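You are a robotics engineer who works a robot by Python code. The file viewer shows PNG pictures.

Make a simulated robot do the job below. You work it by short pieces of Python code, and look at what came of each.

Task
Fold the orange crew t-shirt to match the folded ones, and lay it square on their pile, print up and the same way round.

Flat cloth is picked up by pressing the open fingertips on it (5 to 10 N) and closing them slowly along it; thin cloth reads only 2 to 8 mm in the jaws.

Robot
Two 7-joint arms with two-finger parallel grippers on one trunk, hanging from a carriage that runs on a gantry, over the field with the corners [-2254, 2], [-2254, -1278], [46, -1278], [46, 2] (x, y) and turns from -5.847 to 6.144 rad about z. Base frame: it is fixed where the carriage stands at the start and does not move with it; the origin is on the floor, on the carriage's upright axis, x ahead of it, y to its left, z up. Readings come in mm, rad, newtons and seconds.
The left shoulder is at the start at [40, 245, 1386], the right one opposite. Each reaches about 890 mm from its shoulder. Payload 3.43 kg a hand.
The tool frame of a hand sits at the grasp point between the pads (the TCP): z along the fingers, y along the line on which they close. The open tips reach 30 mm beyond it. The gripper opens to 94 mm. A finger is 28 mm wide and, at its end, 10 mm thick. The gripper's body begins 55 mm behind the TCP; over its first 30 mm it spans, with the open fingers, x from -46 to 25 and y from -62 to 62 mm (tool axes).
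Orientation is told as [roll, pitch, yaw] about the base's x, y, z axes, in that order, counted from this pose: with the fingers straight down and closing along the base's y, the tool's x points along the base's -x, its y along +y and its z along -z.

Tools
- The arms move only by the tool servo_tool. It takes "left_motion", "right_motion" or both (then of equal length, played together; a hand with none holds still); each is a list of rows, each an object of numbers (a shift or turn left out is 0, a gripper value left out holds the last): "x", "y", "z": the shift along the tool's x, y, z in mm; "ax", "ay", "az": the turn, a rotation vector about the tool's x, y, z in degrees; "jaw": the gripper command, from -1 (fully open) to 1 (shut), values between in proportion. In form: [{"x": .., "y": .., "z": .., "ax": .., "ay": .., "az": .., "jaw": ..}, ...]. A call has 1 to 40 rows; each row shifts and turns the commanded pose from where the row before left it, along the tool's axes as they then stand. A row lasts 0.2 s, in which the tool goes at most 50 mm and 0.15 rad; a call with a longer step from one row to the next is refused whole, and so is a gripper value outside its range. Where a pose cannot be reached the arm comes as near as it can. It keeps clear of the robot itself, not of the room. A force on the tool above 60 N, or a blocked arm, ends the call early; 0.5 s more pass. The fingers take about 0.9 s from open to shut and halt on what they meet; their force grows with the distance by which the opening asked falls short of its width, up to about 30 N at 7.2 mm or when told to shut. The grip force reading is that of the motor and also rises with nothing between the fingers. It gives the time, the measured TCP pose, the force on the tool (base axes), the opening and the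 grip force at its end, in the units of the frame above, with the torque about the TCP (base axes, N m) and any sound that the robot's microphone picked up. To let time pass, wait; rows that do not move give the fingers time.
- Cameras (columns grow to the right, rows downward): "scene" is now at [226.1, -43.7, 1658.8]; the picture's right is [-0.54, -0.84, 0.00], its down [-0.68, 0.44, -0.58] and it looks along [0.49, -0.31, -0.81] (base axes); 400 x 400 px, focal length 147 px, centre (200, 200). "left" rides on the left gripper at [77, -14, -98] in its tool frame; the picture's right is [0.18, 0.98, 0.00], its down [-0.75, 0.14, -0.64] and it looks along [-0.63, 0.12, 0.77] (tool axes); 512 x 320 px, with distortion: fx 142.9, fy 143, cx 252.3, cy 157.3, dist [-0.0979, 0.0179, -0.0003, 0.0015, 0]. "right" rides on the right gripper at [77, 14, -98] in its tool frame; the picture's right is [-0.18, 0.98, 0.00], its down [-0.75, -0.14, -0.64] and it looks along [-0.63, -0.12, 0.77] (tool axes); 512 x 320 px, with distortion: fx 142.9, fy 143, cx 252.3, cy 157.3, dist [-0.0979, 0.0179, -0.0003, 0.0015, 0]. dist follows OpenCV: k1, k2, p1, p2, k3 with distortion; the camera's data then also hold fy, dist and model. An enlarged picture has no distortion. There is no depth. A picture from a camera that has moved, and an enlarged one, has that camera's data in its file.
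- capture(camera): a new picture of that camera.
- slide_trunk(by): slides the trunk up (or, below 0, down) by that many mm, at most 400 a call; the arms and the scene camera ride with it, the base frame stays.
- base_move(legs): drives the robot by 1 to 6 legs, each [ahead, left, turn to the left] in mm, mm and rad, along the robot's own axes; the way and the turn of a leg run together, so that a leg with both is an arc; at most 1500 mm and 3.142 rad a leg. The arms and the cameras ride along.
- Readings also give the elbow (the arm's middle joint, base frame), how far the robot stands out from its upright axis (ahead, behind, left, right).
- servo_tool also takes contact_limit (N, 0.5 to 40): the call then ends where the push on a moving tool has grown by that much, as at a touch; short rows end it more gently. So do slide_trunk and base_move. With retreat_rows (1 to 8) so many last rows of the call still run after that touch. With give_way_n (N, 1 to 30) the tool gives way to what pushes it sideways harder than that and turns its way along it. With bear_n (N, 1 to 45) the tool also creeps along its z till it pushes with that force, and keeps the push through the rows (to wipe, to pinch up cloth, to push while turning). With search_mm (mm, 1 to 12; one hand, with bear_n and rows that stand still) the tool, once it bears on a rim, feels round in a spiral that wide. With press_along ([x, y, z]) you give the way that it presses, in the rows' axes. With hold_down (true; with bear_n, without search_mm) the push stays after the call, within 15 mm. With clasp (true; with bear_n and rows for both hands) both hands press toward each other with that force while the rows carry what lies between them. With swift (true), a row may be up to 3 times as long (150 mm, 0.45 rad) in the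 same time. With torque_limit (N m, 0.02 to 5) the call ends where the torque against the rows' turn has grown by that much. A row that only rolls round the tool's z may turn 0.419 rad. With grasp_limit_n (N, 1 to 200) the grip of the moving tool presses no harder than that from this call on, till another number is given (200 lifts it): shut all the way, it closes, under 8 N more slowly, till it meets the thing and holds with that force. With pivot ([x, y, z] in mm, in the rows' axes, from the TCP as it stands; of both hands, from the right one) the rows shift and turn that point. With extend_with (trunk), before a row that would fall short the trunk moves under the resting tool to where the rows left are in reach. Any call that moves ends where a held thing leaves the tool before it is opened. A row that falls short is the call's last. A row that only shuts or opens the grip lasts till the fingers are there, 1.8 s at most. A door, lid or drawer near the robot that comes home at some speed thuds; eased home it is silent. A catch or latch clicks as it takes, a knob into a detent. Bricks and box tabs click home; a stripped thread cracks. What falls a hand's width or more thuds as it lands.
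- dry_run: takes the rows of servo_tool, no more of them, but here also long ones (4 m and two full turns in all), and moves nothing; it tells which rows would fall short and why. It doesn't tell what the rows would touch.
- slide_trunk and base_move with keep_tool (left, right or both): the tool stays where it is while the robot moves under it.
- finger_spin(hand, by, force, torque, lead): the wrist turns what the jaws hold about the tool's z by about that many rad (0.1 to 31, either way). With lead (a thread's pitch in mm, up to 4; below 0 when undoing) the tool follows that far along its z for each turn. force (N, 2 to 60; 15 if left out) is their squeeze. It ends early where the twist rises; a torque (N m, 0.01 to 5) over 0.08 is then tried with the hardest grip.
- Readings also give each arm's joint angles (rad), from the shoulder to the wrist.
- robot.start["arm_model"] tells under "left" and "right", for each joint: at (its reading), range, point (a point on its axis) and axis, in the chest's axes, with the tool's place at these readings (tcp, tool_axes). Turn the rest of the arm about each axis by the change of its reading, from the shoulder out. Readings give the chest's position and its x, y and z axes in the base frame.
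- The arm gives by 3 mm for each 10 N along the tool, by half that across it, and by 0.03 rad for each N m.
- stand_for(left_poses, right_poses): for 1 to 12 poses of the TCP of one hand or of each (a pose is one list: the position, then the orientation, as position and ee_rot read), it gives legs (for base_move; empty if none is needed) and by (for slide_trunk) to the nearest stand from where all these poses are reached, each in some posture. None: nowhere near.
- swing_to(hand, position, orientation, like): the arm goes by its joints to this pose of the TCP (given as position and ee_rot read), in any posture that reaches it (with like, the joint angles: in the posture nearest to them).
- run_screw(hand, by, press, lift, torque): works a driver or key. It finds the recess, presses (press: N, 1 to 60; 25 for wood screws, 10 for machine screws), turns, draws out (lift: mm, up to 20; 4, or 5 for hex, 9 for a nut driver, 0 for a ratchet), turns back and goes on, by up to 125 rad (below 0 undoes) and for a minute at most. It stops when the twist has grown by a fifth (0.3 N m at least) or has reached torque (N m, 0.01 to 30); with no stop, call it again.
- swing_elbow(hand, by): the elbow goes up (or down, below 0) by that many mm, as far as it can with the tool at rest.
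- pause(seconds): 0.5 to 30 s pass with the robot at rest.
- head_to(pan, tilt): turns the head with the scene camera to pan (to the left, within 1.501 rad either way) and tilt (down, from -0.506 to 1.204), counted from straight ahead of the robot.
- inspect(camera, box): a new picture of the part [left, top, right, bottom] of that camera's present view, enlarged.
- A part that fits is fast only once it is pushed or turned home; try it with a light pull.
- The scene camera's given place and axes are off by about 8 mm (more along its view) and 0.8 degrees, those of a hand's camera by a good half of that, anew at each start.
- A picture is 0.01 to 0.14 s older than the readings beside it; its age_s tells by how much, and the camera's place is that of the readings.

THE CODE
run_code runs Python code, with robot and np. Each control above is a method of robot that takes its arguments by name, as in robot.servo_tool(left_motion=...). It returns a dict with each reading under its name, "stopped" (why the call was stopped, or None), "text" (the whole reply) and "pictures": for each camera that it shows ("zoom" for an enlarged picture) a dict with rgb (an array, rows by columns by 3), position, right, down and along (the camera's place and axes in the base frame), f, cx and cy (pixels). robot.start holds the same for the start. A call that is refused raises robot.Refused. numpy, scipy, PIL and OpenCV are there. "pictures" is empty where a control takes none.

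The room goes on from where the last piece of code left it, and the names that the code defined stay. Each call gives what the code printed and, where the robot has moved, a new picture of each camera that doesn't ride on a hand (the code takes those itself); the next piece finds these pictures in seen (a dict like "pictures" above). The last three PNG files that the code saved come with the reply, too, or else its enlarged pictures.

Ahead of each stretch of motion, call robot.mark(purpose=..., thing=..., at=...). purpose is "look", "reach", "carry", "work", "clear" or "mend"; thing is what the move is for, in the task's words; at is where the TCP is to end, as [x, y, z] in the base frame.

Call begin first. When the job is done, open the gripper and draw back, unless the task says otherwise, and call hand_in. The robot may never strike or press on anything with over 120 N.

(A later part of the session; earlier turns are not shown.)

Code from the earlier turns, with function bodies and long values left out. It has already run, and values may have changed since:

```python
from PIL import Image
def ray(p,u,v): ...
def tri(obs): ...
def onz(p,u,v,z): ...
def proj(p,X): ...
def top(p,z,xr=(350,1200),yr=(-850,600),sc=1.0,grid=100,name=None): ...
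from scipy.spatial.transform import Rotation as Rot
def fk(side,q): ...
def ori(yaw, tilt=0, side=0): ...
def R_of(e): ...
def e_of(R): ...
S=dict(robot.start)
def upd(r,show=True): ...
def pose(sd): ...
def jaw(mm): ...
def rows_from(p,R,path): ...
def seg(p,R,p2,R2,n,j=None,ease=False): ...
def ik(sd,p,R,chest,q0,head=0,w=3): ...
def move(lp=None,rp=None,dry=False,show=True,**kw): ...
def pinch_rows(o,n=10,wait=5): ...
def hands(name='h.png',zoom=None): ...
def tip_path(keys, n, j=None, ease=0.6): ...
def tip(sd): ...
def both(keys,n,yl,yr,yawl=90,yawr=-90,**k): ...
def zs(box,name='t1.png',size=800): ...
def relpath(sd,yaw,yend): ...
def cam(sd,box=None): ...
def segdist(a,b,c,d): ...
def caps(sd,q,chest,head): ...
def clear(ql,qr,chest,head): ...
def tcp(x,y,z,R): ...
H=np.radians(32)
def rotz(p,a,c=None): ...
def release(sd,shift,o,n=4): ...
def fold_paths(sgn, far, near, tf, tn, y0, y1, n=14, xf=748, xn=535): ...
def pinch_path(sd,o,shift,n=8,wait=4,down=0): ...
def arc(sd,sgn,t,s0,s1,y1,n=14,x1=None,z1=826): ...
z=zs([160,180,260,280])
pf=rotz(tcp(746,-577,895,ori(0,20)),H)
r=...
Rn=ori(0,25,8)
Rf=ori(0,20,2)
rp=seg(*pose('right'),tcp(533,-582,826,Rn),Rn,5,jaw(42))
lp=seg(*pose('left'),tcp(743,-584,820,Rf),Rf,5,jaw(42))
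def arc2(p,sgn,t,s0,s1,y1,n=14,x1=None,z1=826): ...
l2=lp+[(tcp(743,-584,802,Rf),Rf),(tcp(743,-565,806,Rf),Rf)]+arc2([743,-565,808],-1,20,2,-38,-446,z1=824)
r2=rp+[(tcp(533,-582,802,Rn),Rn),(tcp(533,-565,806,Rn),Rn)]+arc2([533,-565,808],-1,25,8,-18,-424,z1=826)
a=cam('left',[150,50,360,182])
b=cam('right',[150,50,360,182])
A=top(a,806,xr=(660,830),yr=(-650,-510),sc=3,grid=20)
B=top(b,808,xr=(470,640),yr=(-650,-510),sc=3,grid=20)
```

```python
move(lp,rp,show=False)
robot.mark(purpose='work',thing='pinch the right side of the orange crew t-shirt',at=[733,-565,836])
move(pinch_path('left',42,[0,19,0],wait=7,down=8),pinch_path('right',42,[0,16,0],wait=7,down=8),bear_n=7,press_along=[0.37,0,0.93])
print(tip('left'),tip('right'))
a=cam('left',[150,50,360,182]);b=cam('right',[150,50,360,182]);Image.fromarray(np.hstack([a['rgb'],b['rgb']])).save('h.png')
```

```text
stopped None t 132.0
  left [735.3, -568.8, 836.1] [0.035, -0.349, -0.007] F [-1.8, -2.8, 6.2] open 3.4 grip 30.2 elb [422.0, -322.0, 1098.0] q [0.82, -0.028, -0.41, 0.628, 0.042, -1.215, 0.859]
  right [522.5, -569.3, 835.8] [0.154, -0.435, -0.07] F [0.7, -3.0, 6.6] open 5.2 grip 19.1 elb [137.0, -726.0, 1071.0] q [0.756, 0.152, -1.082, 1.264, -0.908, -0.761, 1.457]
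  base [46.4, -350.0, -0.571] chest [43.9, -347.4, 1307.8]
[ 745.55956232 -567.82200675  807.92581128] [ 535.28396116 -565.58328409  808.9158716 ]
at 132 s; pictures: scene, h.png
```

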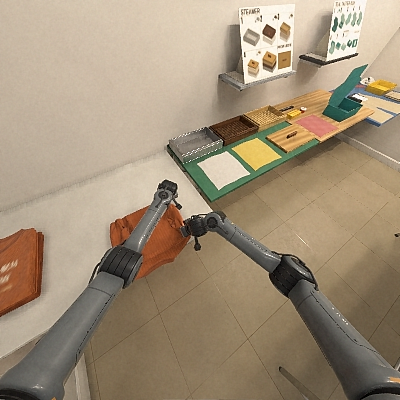

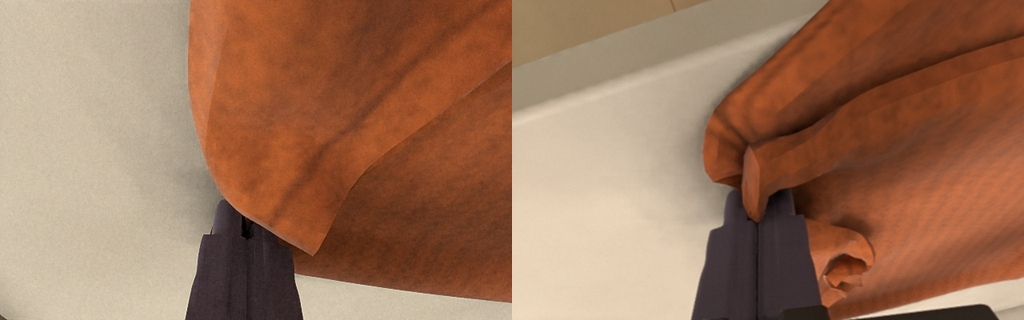

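```python
robot.mark(purpose='work',thing='fold the right side of the orange crew t-shirt in',at=[735,-430,848])
lp=arc2(tip('left'),-1,20,2,-36,-450,x1=746,z1=822);rp=arc2(tip('right'),-1,25,8,-12,-432,x1=535,z1=826)
if 'every' in move(lp,rp,dry=True):
    move(lp,rp)
z=zs([90,170,220,300]);
a=cam('left');b=cam('right');Image.fromarray(np.hstack([a['rgb'],b['rgb']])).save('h.png')
A=top(a,815,xr=(430,820),yr=(-580,-360),sc=2,grid=20);B=top(b,815,xr=(430,820),yr=(-580,-360),sc=2,grid=20);C=top(z,815,xr=(430,820),yr=(-580,-360),sc=2,grid=20)
Image.fromarray(np.hstack([A,B,C])).save('t2.png')
```

```text
every row is in reach
stopped None t 135.4
  left [733.9, -429.2, 840.1] [-0.656, -0.276, 0.204] F [-0.6, -0.1, 0.2] open 3.2 grip 30.0 elb [320.0, -285.0, 1011.0] q [0.426, -0.194, 0.705, 1.306, -0.555, -1.15, 0.543]
  right [520.3, -424.9, 849.8] [-0.229, -0.426, 0.1] F [1.7, -0.9, 0.5] open 5.0 grip 18.0 elb [206.0, -619.0, 1094.0] q [0.831, -0.22, -1.368, 1.115, -0.946, -1.175, 1.695]
  base [46.4, -350.0, -0.571] chest [43.2, -346.6, 1307.6]
at 136 s; pictures: scene, t1.png, h.png, t2.png
```

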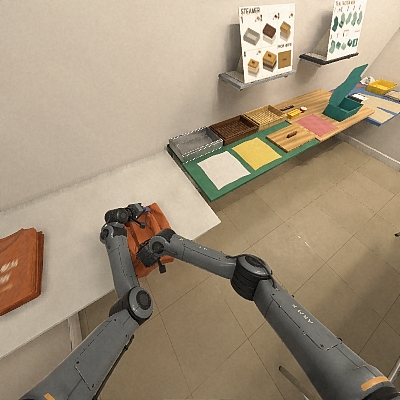

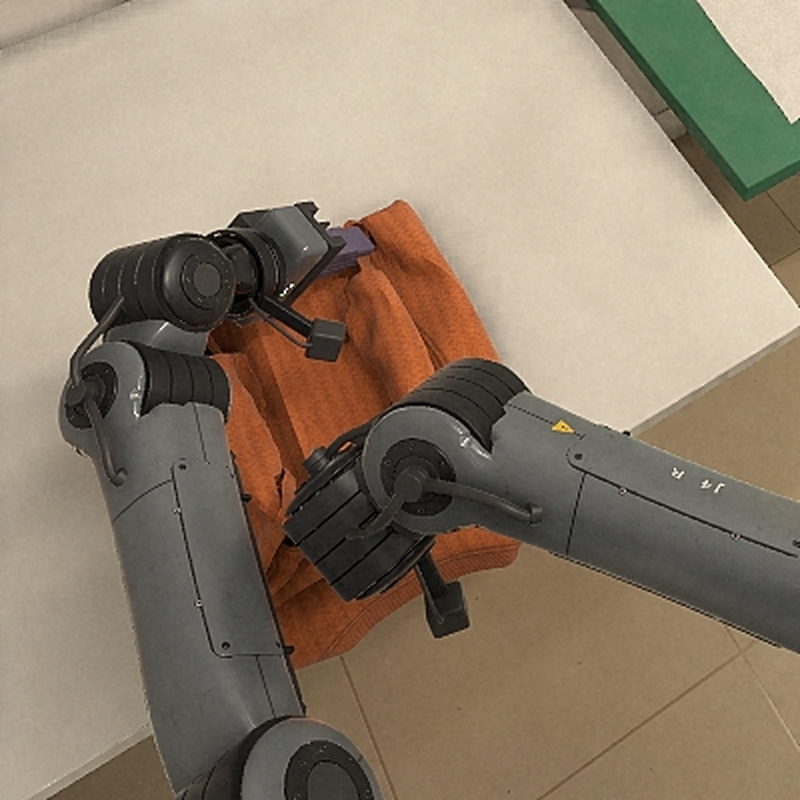

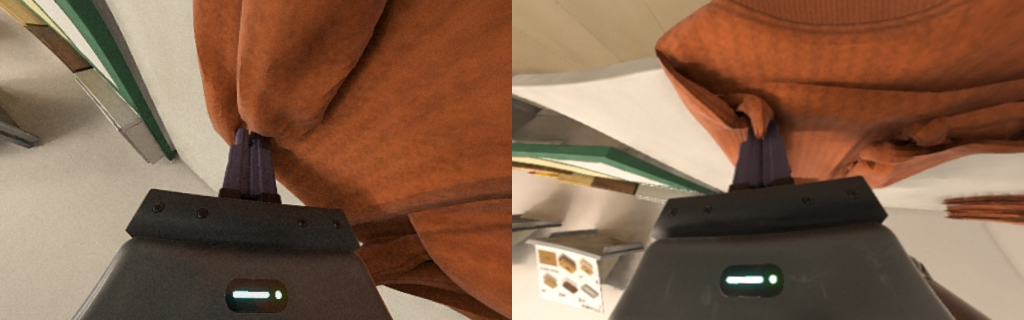

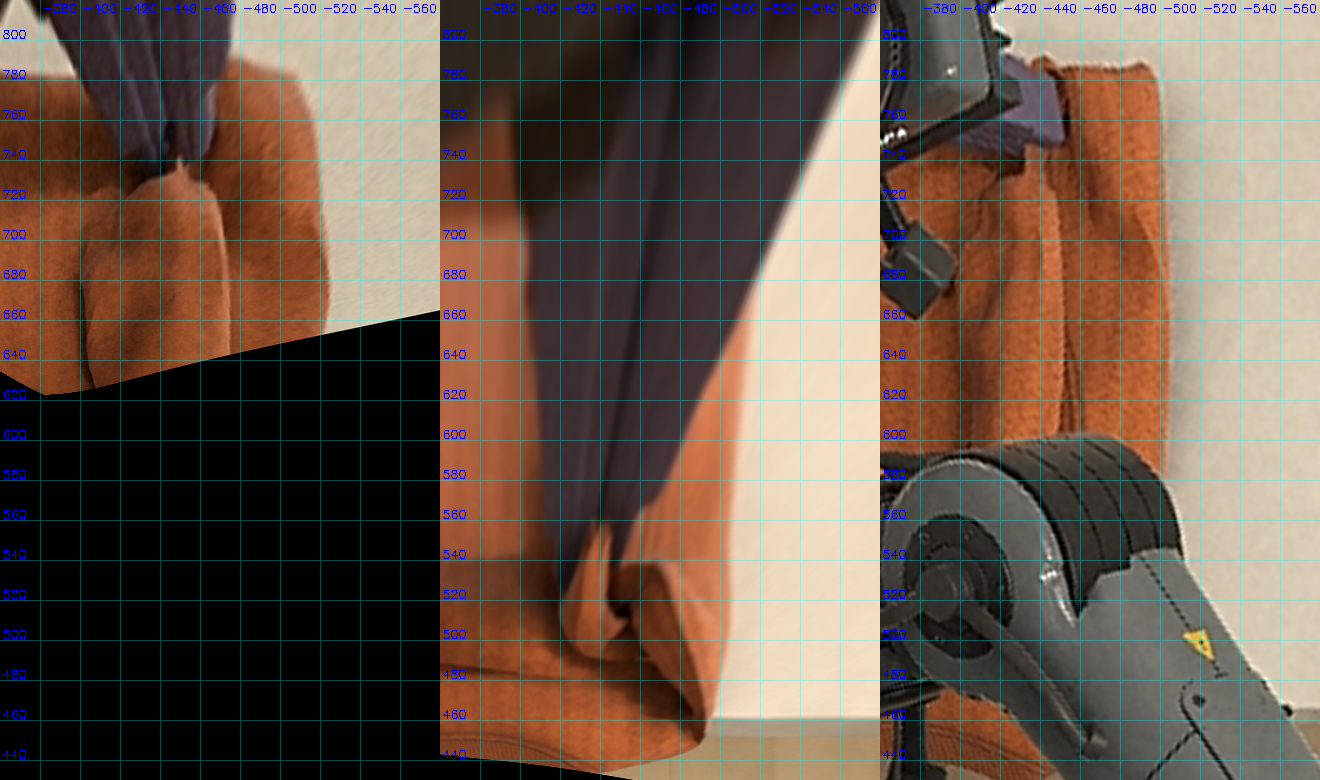

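```python
print(tip('left'),tip('right'),S['clock'])
robot.mark(purpose='clear',thing='right side of the orange crew t-shirt',at=[730,-400,895])
def release2(sd,shift,o):
    p,R=pose(sd);shift=np.array(shift,float)
    return [(p,R,jaw(16)),(p,R,jaw(22)),(p+shift*0.3,R,jaw(o)),(p+shift*0.7,R,jaw(o)),(p+shift,R,jaw(o))]
lp=release2('left',[0,10,5],28);rp=release2('right',[0,10,2],28)
lp+=seg(lp[-1][0],lp[-1][1],lp[-1][0]+[0,25,52],ori(0,20,-24),3,jaw(28));rp+=seg(rp[-1][0],rp[-1][1],rp[-1][0]+[-10,-2,52],ori(0,25,-2),3,jaw(28))
if 'every' in move(lp,rp,dry=True): move(lp,rp)
z=zs([90,170,220,300]);
a=cam('left');b=cam('right');Image.fromarray(np.hstack([a['rgb'],b['rgb']])).save('h.png')
```

```text
[ 743.95113581 -445.80667511  817.22658725] [ 532.99287278 -430.47077009  823.19440846] 135.4
every row is in reach
stopped None t 139.3
  left [734.2, -395.4, 895.7] [-0.443, -0.326, 0.15] F [-0.3, 1.6, -2.2] open 28.0 grip 0.0 elb [321.0, -261.0, 1003.0] q [0.374, -0.119, 0.508, 1.515, -0.457, -1.368, 0.606]
  right [509.7, -416.6, 904.1] [-0.04, -0.433, 0.016] F [-0.2, 0.1, 2.4] open 28.0 grip 0.1 elb [189.0, -625.0, 1076.0] q [0.744, -0.185, -1.108, 1.295, -1.178, -1.222, 1.775]
  base [46.4, -350.0, -0.571] chest [43.1, -346.6, 1307.5]
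at 139 s; pictures: scene, t1.png, h.png
```

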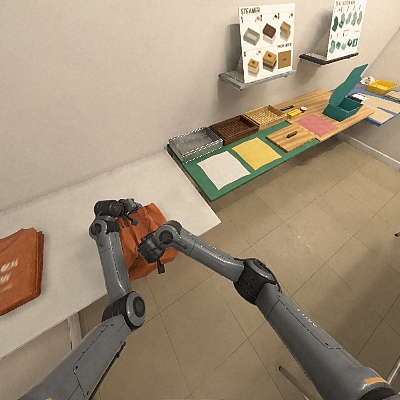

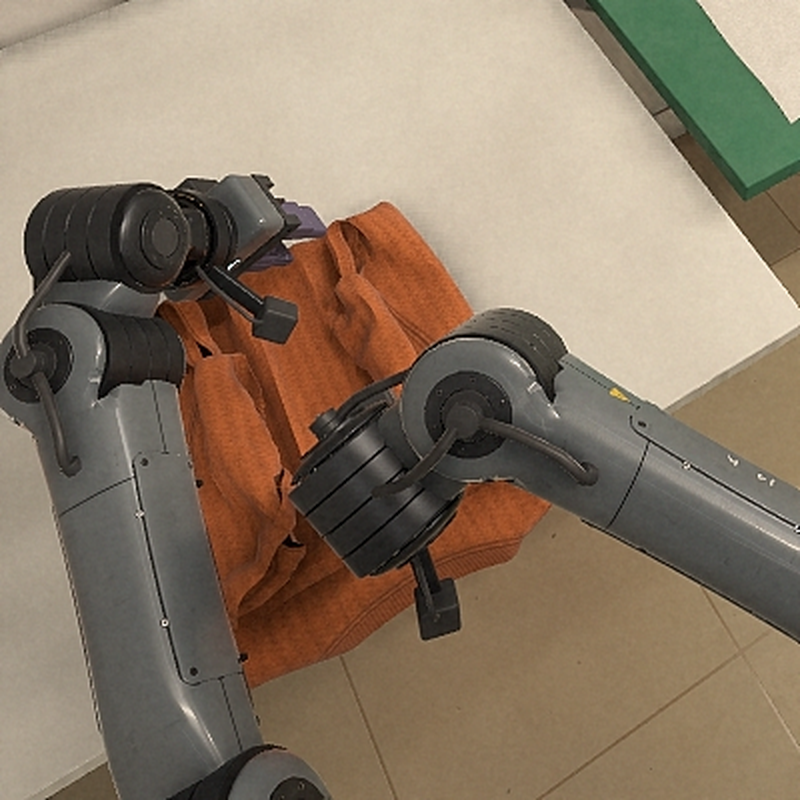

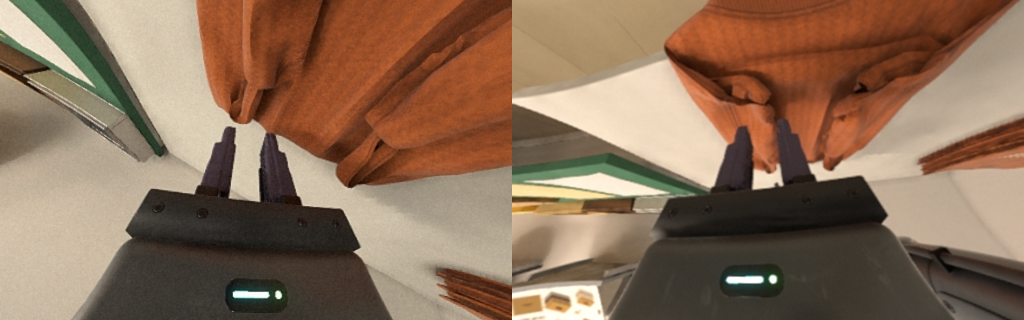

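```python
robot.mark(purpose='reach',thing='fold edge of the folded orange crew t-shirt',at=[765,-255,1010])
Rl1=ori(90,0,0);Rr1=ori(-45,25,0)
lp=seg(*pose('left'),tcp(762,-252,985,Rl1),Rl1,13,jaw(52))
rp=seg(*pose('right'),tcp(545,-560,985,ori(-20,28)),ori(-20,28),13,jaw(52))
if 'every' in move(lp,rp,dry=True): move(lp,rp)
z=zs([90,170,220,300]);
a=cam('left');b=cam('right');Image.fromarray(np.hstack([a['rgb'],b['rgb']])).save('h.png')
A=top(a,815,xr=(400,850),yr=(-550,-160),sc=1.5,grid=50);C=top(z,815,xr=(400,850),yr=(-550,-160),sc=1.5,grid=50)
Image.fromarray(np.hstack([A,C])).save('t2.png')
```

```text
left hand would fall short: row 12, 13 (row 12: joint 6 at its end (1 is at the shoulder); short by 6.0 mm and 0.052 rad; another posture of the arm reaches the last pose; with extend_with the robot looks for a place from which the rows are in reach)
at 139 s; pictures: scene, t1.png, h.png, t2.png
```

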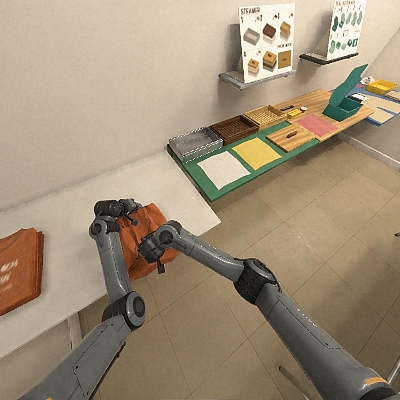

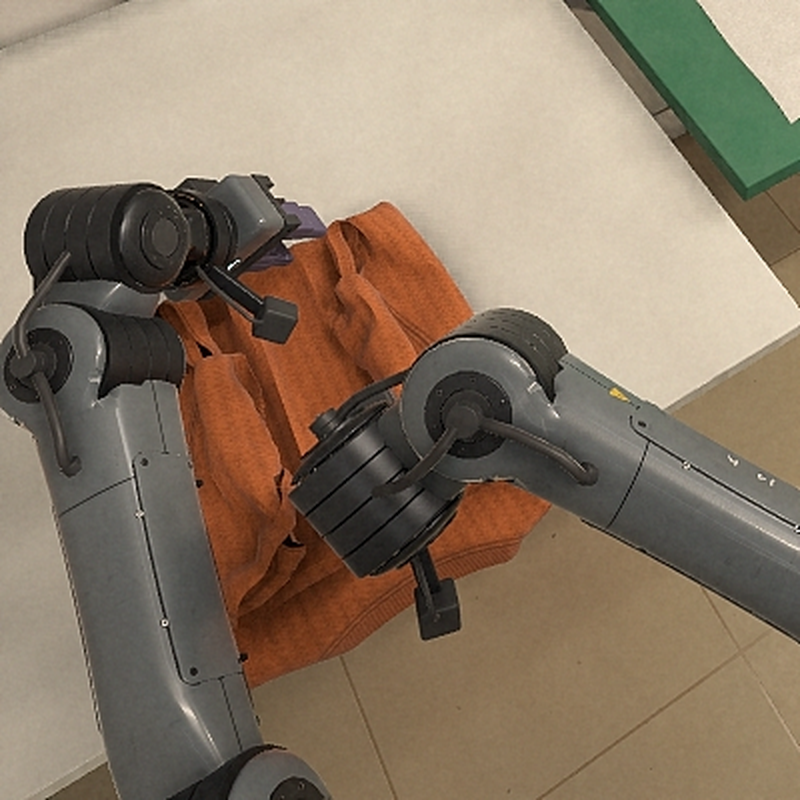

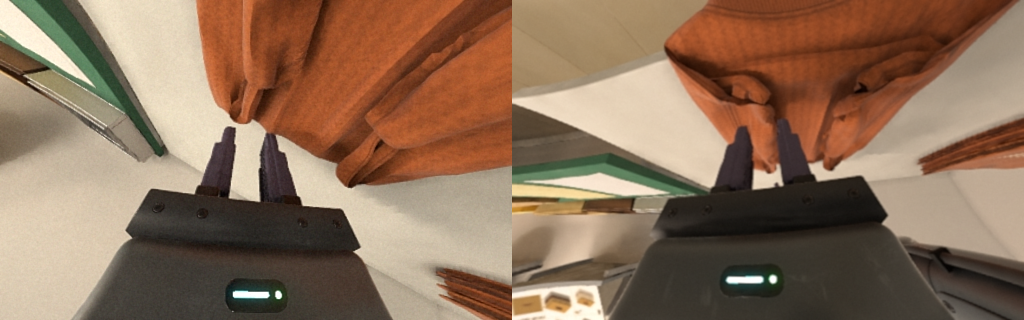

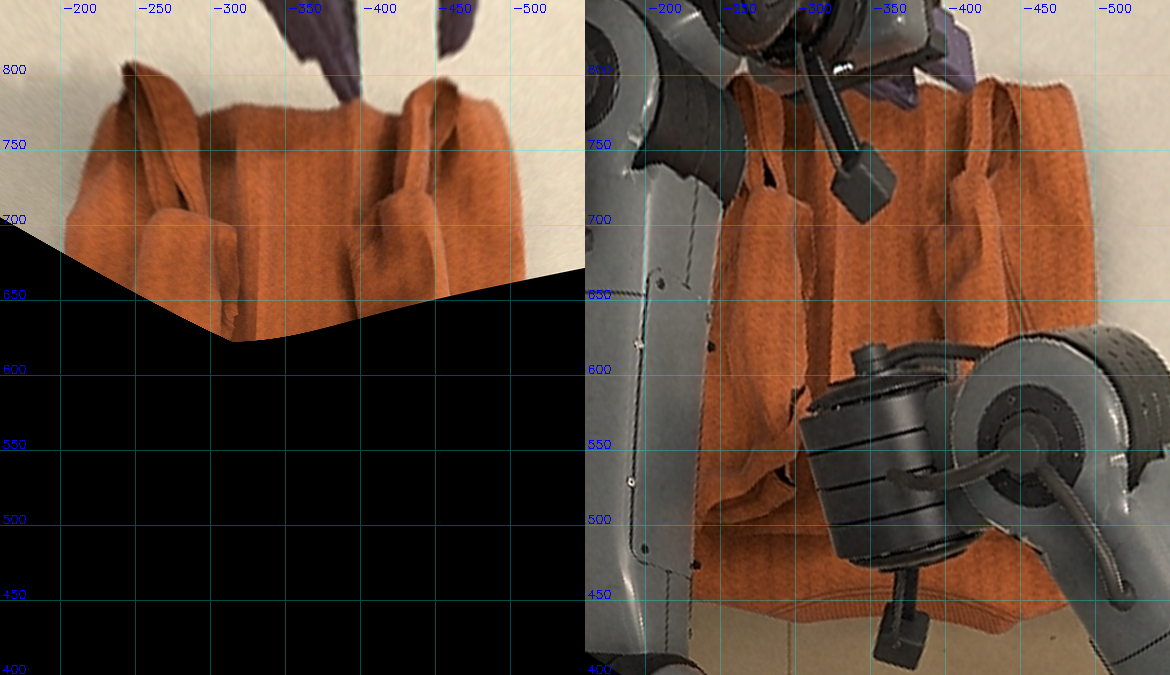

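```python
robot.mark(purpose='reach',thing='fold edge of the folded orange crew t-shirt',at=[766,-252,905])
Rl1=ori(90,-4,0);Rr1=ori(-20,28)
lp=seg(*pose('left'),tcp(764,-252,875,Rl1),Rl1,13,jaw(52))
rp=seg(*pose('right'),tcp(550,-570,930,Rr1),Rr1,13,jaw(52))
Rb=ori(90,-8,0)
if 'every' in move(lp+seg(lp[-1][0],Rl1,tcp(766,-252,800,Rb),Rb,3),rp+rp[-1:]*3,dry=True): move(lp,rp)
z=zs([90,170,220,300]);
a=cam('left');b=cam('right');Image.fromarray(np.hstack([a['rgb'],b['rgb']])).save('h.png')
A=top(a,812,xr=(600,850),yr=(-400,-160),sc=2.7,grid=20);C=top(z,815,xr=(400,850),yr=(-550,-160),sc=1.5,grid=50)
Image.fromarray(np.hstack([A[:675],C[:675]])).save('t2.png')
```

```text
every row is in reach
stopped None t 142.4
  left [766.7, -251.5, 905.7] [0.073, -0.007, 1.572] F [-0.1, 1.1, -1.4] open 52.0 grip 0.0 elb [429.0, -191.0, 1050.0] q [0.572, 0.253, 0.239, 1.162, 0.302, -1.866, 1.506]
  right [536.2, -569.3, 956.2] [0.182, -0.459, -0.388] F [-0.8, -1.0, 0.8] open 52.0 grip 0.1 elb [164.0, -697.0, 1077.0] q [0.759, 0.019, -0.778, 1.412, -1.321, -1.126, 1.941]
  base [46.4, -350.0, -0.571] chest [43.1, -346.5, 1307.6]
at 142 s; pictures: scene, t1.png, h.png, t2.png
```

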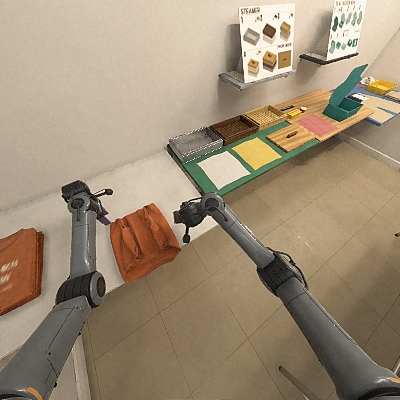

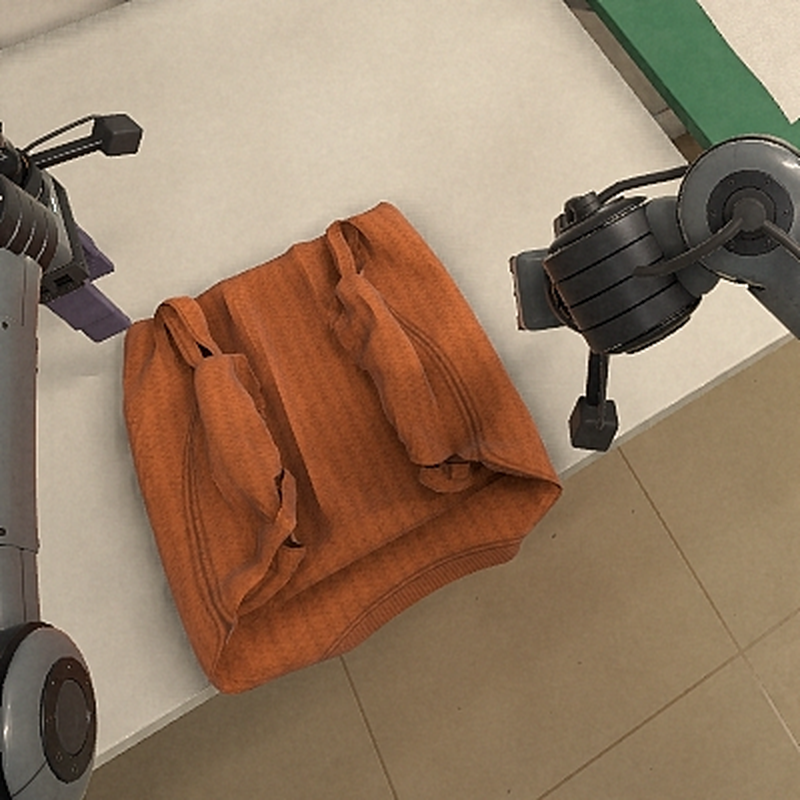

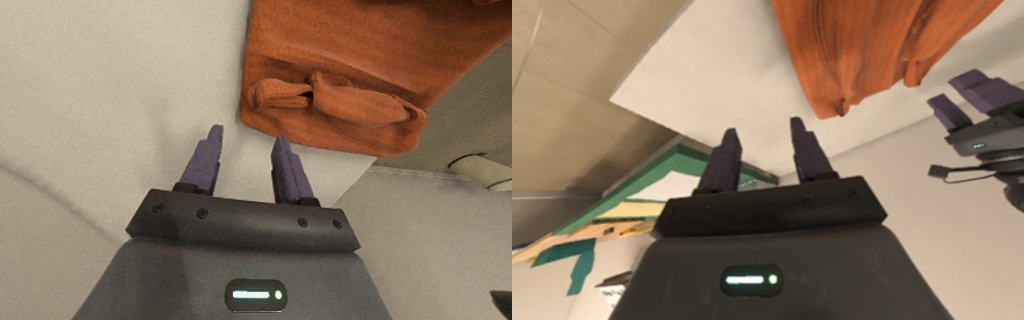

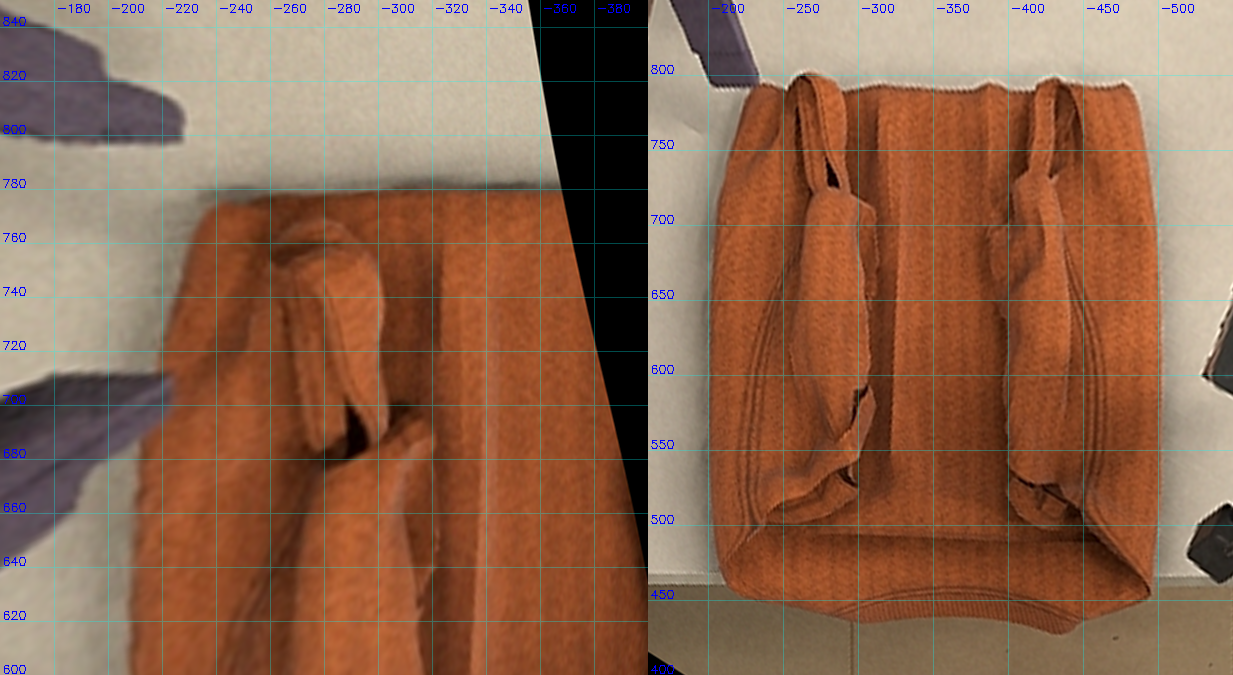

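```python
robot.mark(purpose='work',thing='pat the folded sides of the orange crew t-shirt flat',at=[715,-305,842])
Rp=ori(90,0,0)
def pat(x,y0,y1,zb=811,o=60):
    j=jaw(o)
    return [(tcp(x,y0+(y1-y0)*f,z,Rp),Rp,j) for f,z in[(0,858),(0.3,845),(0.7,832),(0.92,821),(1,814),(1,zb),(1,zb),(1,zb+14),(1,zb+38),(1,872)]]
lp=seg(*pose('left'),tcp(715,-290,870,Rp),Rp,3,jaw(60))+pat(715,-290,-306,zb=810)
if 'every' in move(lp,dry=True): move(lp)
z=zs([90,170,220,300]);
a=cam('left',[130,0,420,181]);Image.fromarray(a['rgb']).resize((1024,640)).save('h.png')
```

```text
every row is in reach
stopped None t 145.4
  left [714.6, -306.0, 902.0] [0.002, 0.002, 1.573] F [1.1, 0.7, -3.4] open 60.0 grip 0.0 elb [383.0, -194.0, 1017.0] q [0.424, 0.182, 0.115, 1.415, 0.393, -1.885, 1.581]
  right [536.2, -569.3, 956.1] [0.18, -0.459, -0.388] F [-0.5, -1.6, 1.0] open 52.0 grip 0.1 elb [164.0, -696.0, 1077.0] q [0.759, 0.017, -0.778, 1.412, -1.321, -1.126, 1.941]
  base [46.5, -350.0, -0.571] chest [43.2, -346.6, 1307.6]
at 145 s; pictures: scene, t1.png, h.png
```

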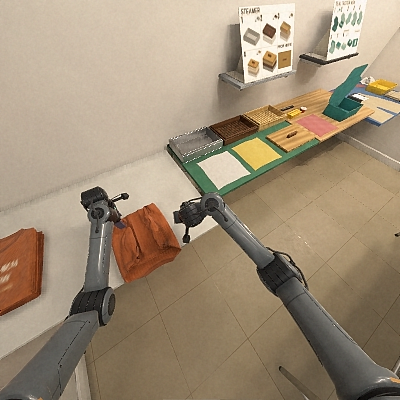

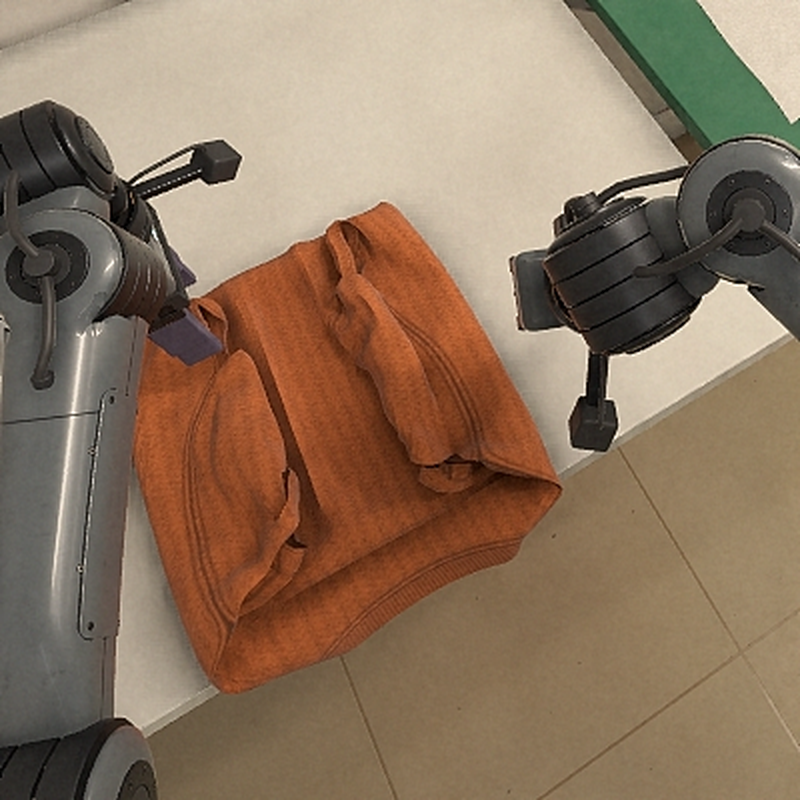

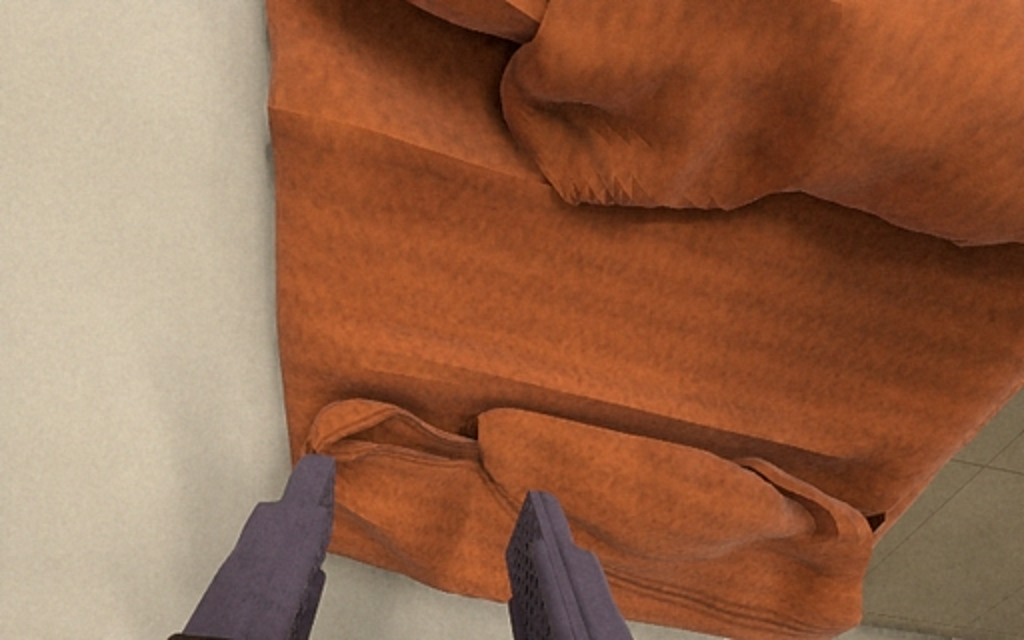

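```python
robot.mark(purpose='work',thing='pat the folded sides of the orange crew t-shirt flat',at=[575,-412,842])
def pat(x,y0,y1,zb=811,o=60,R=None):
    j=jaw(o);R=Rp if R is None else R
    return [(tcp(x,y0+(y1-y0)*f,z,R),R,j) for f,z in[(0,856),(0.35,842),(0.75,829),(0.95,819),(1,zb),(1,zb),(1,zb+16),(1,zb+42)]]
def chain(p,R,pats):
    out=[]
    for P_ in pats:
        mid=(np.array(p)+P_[0][0])/2;mid[2]=897
        n=max(2,int(np.ceil(np.linalg.norm(P_[0][0]-p)/38)))
        for i in range(1,n):
            t=i/n;q=(1-t)*np.array(p)+t*P_[0][0];q[2]=max(q[2],894)
            out.append((q,Rot.from_rotvec(Rot.from_matrix(P_[0][1]@R.T).as_rotvec()*t).as_matrix()@R,P_[0][2]))
        out+=P_;p,R=P_[-1][0],P_[-1][1]
    return out
R2=ori(90,3,0)
lp=chain(*pose('left'),[pat(572,-290,-297,813,R=R2),pat(572,-430,-418,813,R=R2),pat(715,-430,-410,810)])
n=len(lp);print(n)
pr,Rr=pose('right')
rp=seg(pr,Rr,pr+[-10,-110,0],Rr,8,ease=True);rp+=rp[-1:]*(n-8)
if 'every' in move(lp,rp,dry=True):
    move(lp,rp)
    z=zs([90,170,220,300]);
    a=cam('left',[130,0,420,181]);Image.fromarray(a['rgb']).resize((1024,640)).save('h.png')
```

```text
33
every row is in reach
stopped None t 152.5
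  left [714.4, -409.8, 882.3] [-0.005, 0.0, 1.566] F [-1.8, 1.8, -4.4] open 60.0 grip 0.0 elb [395.0, -249.0, 1037.0] q [0.555, 0.073, -0.01, 1.196, 0.36, -1.759, 1.749]
  right [526.2, -679.6, 956.2] [0.18, -0.459, -0.388] F [1.7, -0.6, 0.7] open 52.0 grip 0.0 elb [134.0, -750.0, 1086.0] q [0.777, 0.194, -0.672, 1.407, -1.319, -0.979, 1.791]
  base [46.5, -350.0, -0.571] chest [43.0, -346.6, 1308.1]
at 152 s; pictures: scene, t1.png, h.png
```

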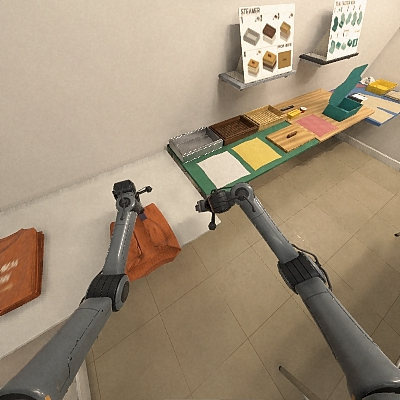

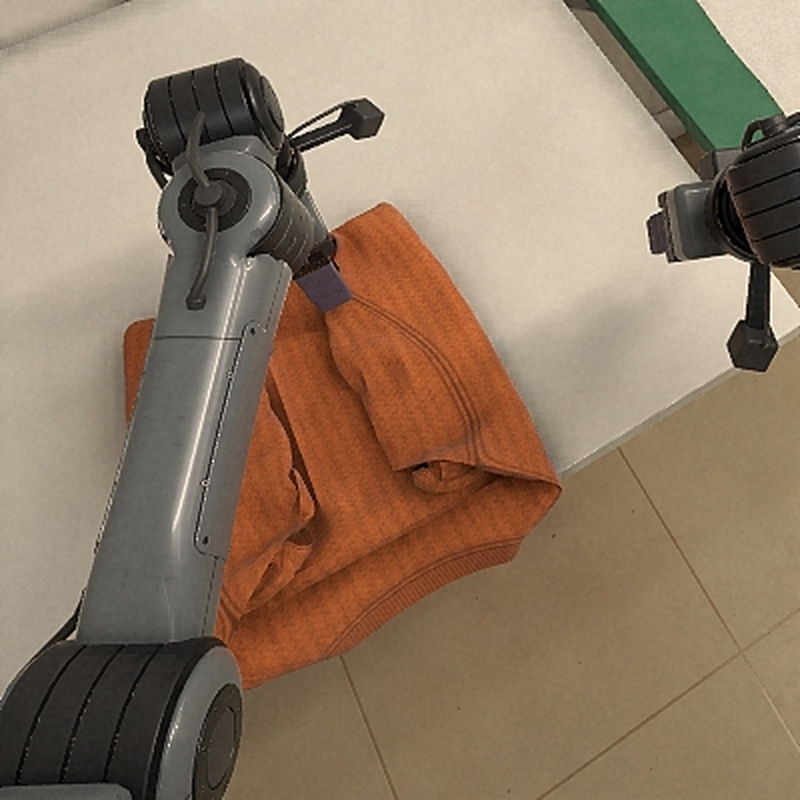

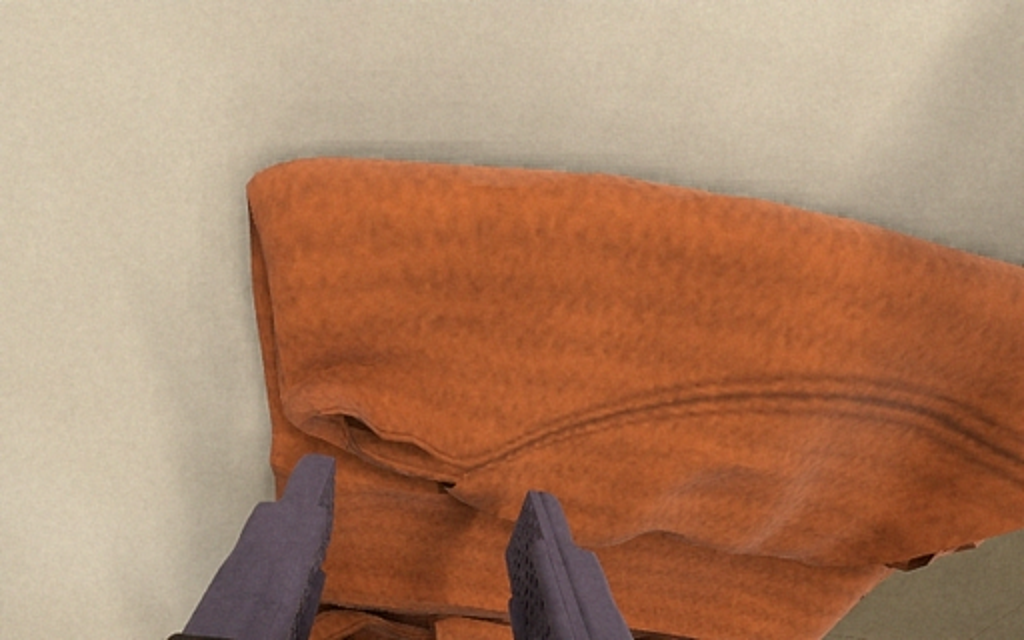

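```python
robot.mark(purpose='reach',thing='fold edge of the folded orange crew t-shirt',at=[767,-262,862])
Rb=ori(90,-8,0)
lp=tip_path([[*tip('left'),90,0,0],[745,-330,866,90,-4,0],[763,-268,858,90,-7,0],[763,-262,834,90,-8,0]],9,j=jaw(46))
if 'every' in move(lp,dry=True): move(lp)
a=cam('left',[150,20,380,164]);Image.fromarray(a['rgb']).resize((1024,640)).save('h.png')
top(a,808,xr=(680,830),yr=(-380,-200),sc=4,grid=20,name='t2.png');
z=zs([90,170,220,300]);
```

```text
every row is in reach
stopped None t 154.8
  left [767.6, -261.7, 863.0] [0.141, 0.0, 1.573] F [-0.5, 1.0, -1.1] open 46.0 grip 0.1 elb [439.0, -205.0, 1061.0] q [0.632, 0.23, 0.265, 0.962, 0.272, -1.773, 1.518]
  right [526.3, -679.5, 956.3] [0.18, -0.459, -0.388] F [1.1, -0.4, 0.7] open 52.0 grip 0.1 elb [134.0, -750.0, 1086.0] q [0.777, 0.194, -0.674, 1.407, -1.319, -0.979, 1.791]
  base [46.4, -350.0, -0.571] chest [43.1, -346.6, 1308.1]
at 155 s; pictures: scene, h.png, t2.png, t1.png
```

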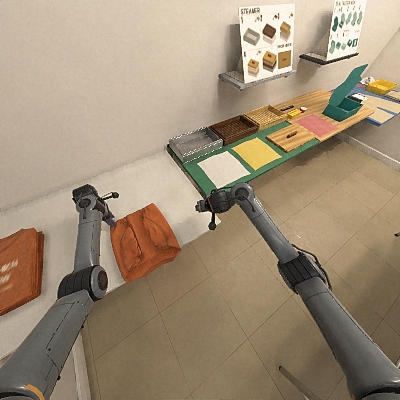

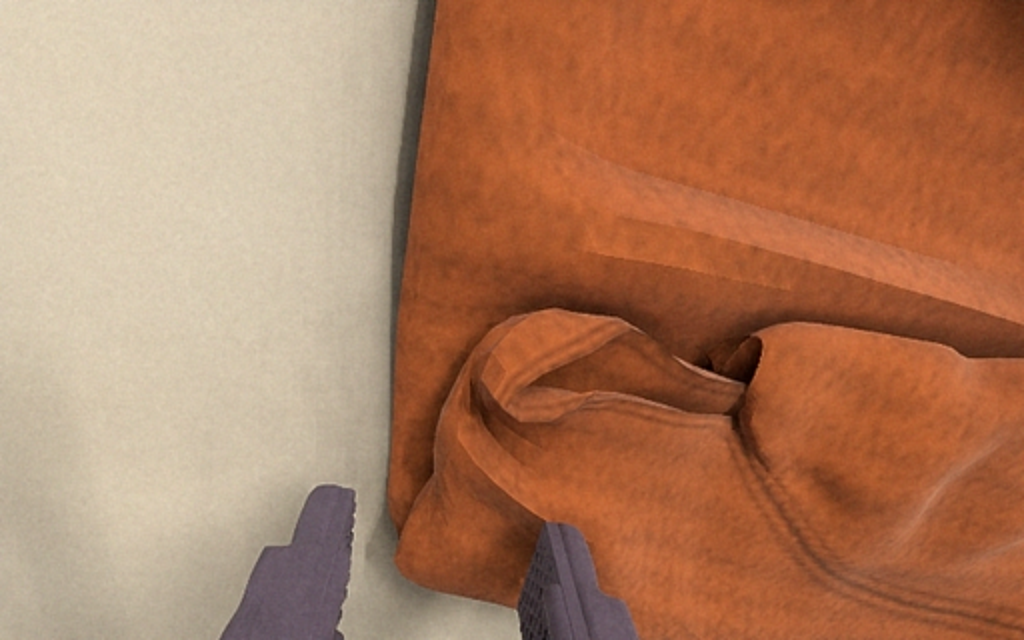

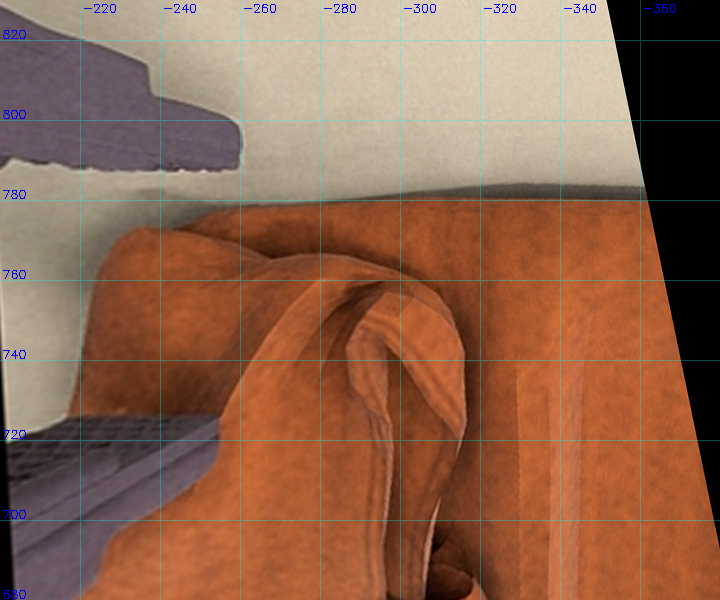

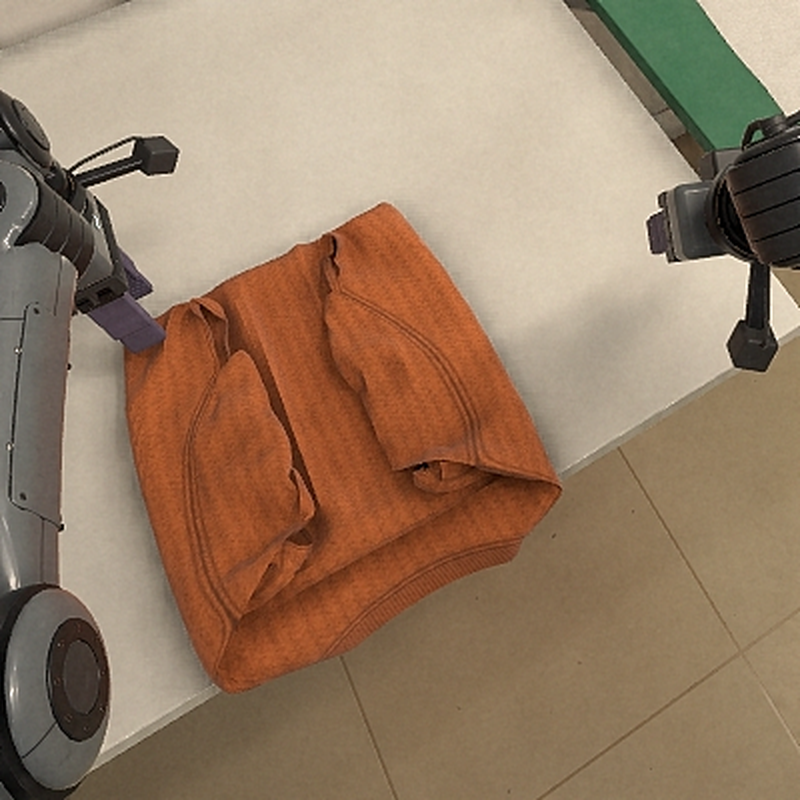

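```python
robot.mark(purpose='work',thing='pinch the fold edge of the orange crew t-shirt, left corner',at=[747,-262,836])
p,R=pose('left')
move(seg(p,R,p+[-1,0,-22],R,3,jaw(46)),show=False)
move(pinch_path('left',46,[-19,0,1],wait=6),bear_n=8)
print(tip('left'))
a=cam('left',[150,20,380,164]);Image.fromarray(a['rgb']).resize((1024,640)).save('h.png')
z=zs([90,170,220,300]);
```

```text
stopped None t 159.5
  left [749.1, -262.5, 838.6] [0.138, 0.009, 1.567] F [1.7, 0.5, 8.2] open 8.4 grip 18.1 elb [419.0, -204.0, 1044.0] q [0.56, 0.199, 0.284, 1.016, 0.29, -1.747, 1.497]
  right [527.6, -679.5, 956.7] [0.18, -0.459, -0.389] F [0.7, -0.8, 0.7] open 52.0 grip 0.1 elb [134.0, -750.0, 1086.0] q [0.777, 0.194, -0.674, 1.407, -1.319, -0.979, 1.791]
  base [46.4, -350.0, -0.571] chest [44.0, -346.5, 1308.1]
[ 744.97214234 -262.75176068  808.88641039]
at 160 s; pictures: scene, h.png, t1.png
```

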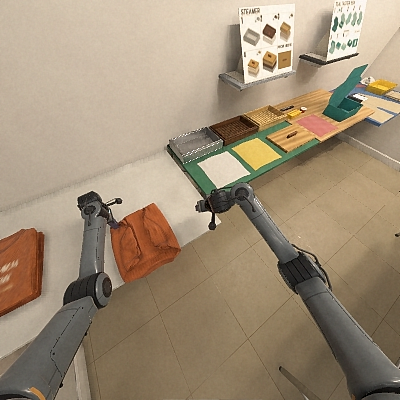

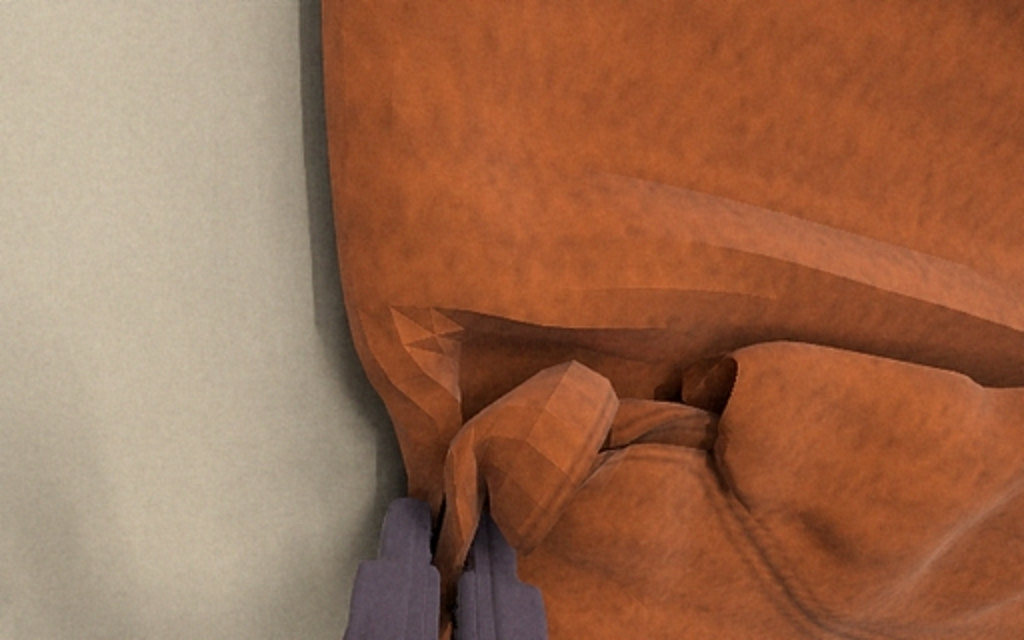

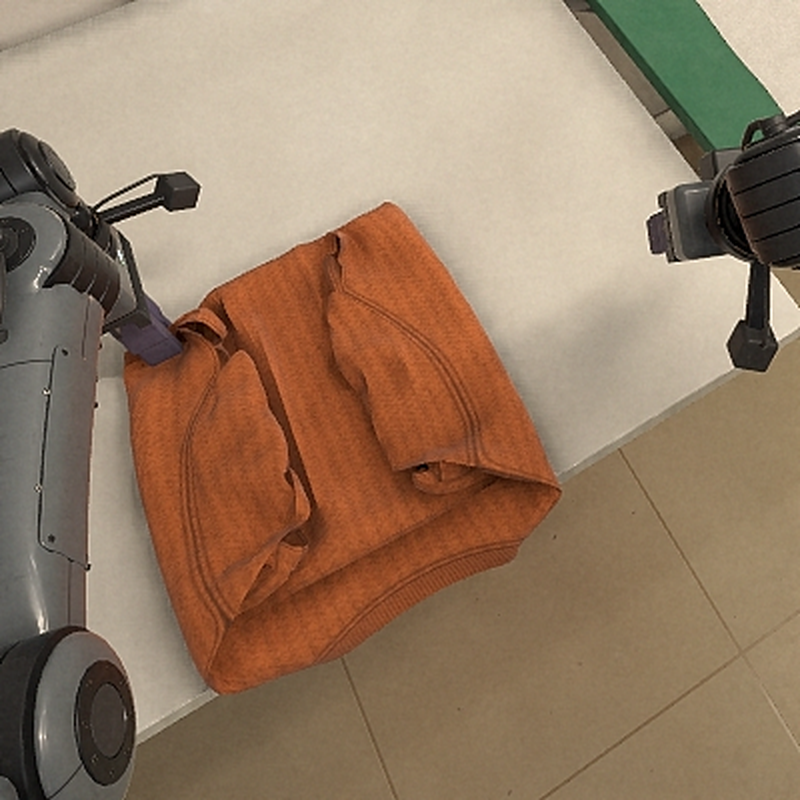

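```python
robot.mark(purpose='reach',thing='fold edge of the orange crew t-shirt, right corner',at=[620,-560,935])
lp=tip_path([[*tip('left'),90,-8,0],[744,-262,817,90,8,0],[743,-262,822,90,28,0]],8)
Rr2=ori(-20,25)
rp=seg(*pose('right'),tcp(635,-560,905,Rr2),Rr2,8,jaw(46),ease=True)
if 'every' in move(lp,rp,dry=True):
    move(lp,rp)
    r=upd(robot.base_move(legs=[[0,0,0.571+0.20]],keep_tool='both') if False else robot.slide_trunk(by=-95,keep_tool='both'))
    print(r['text'][:120],'...',r['text'][-200:])
```

```text
every row is in reach
stopped None t 162.8
  left [725.7, -261.5, 843.8] [-0.482, -0.009, 1.578] F [1.4, 1.5, -0.5] open 7.0 grip 14.3 elb [294.0, -170.0, 979.0] q [0.14, 0.093, 0.209, 1.592, 0.4, -1.276, 1.525]
  right [620.8, -560.4, 931.6] [0.161, -0.412, -0.38] F [0.6, 0.5, 1.5] open 46.0 grip 0.1 elb [221.0, -661.0, 1128.0] q [0.935, -0.157, -0.857, 0.909, -0.965, -0.986, 1.597]
  base [46.4, -350.0, -0.571] chest [43.1, -346.6, 1308.1]
stopped None t 165.0
  left [725.5, -261.4, 844.1] [-0.482, -0.007, 1.578] F [0.6, -0.1, -0.3] open 6.8 grip 14.3 elb [324.0, -139.0, 894.0] q [0.168, 0.227, 0.124, 1.785, 0.412, -1.548, 1.607]
  right [620.6, -560.0, 932.4] [0.161, -0.412, -0.38] F [0.6, 2.1, 0.4] open 46.0 grip 0.0 elb [242.0, -656.0, 1069.0] q [1.038, -0.215, -0.675, 0.949, -1.302, -1.117, 1.815]
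  base [46.4, -350.0, -0.571] chest [43.1, -346.4, 1213.9]
clock: 165.0
left_position: [725.5, -261.4, 844.1]
left_ee_rot: [-0.482, -0.007, 1.578]
left_contact_force: [0.6, -0.1,  ... 71]
stands out: [630.0, 90.0, 470.0, 310.0]
chest position: [43.1, -346.4, 1213.9]
chest axes: [[0.844, -0.5363, 0.0], [0.5363, 0.844, 0.0001], [-0.0001, -0.0001, 1.0]]
head pan, tilt: [-0.002, 1.002]
at 165 s; pictures: scene
```

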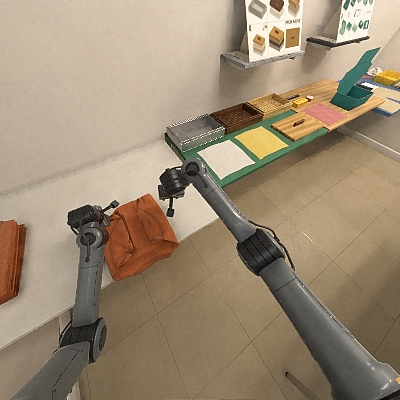

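```python
r=upd(robot.base_move(legs=[[0,0,0.86]],keep_tool='both'))
print(r['text'][:150],'...',r['text'][-200:])
z=zs([170,170,300,300]);
a=cam('right');Image.fromarray(np.hstack([cam('left')['rgb'],a['rgb']])).save('h.png')
```

```text
stopped None t 166.5
  left [725.6, -262.8, 843.6] [-0.483, -0.007, 1.573] F [-0.6, 2.0, -1.3] open 6.8 grip 13.9 elb [323.0, -136.0, 901.0] q [0.257, 0.202, 0.0, 1.703, 0.405, -1.525, 1.621]
  right [620.7, -560.9, 931.5] [0.164, -0.407, -0.387] F [-1.1, -0.1, 0.6] open 46.0 grip 0.1 elb [257.0, -663.0, 1053.0] q [0.991, -0.126, -0.593, 1.056, -1.433, -1.173, 1.946]
  base [47.1, -345.7, -0.464] chest [43.2, -346.5, 1213.9]
clock: 166.5
left_position: [725.6, -262.8, 843.6]
left_ee_rot: [-0.483, -0.007, 1.573]
left_contact_force: [-0.6, 2.0, -1.3]
left_torque: [-0.05, -0. ... .0, 90.0, 420.0, 310.0]
chest position: [43.2, -346.5, 1213.9]
chest axes: [[0.8925, -0.451, 0.0001], [0.451, 0.8925, 0.0001], [-0.0002, -0.0001, 1.0]]
head pan, tilt: [-0.002, 1.002]
cut short: leg 1
at 167 s; pictures: scene, t1.png, h.png
```

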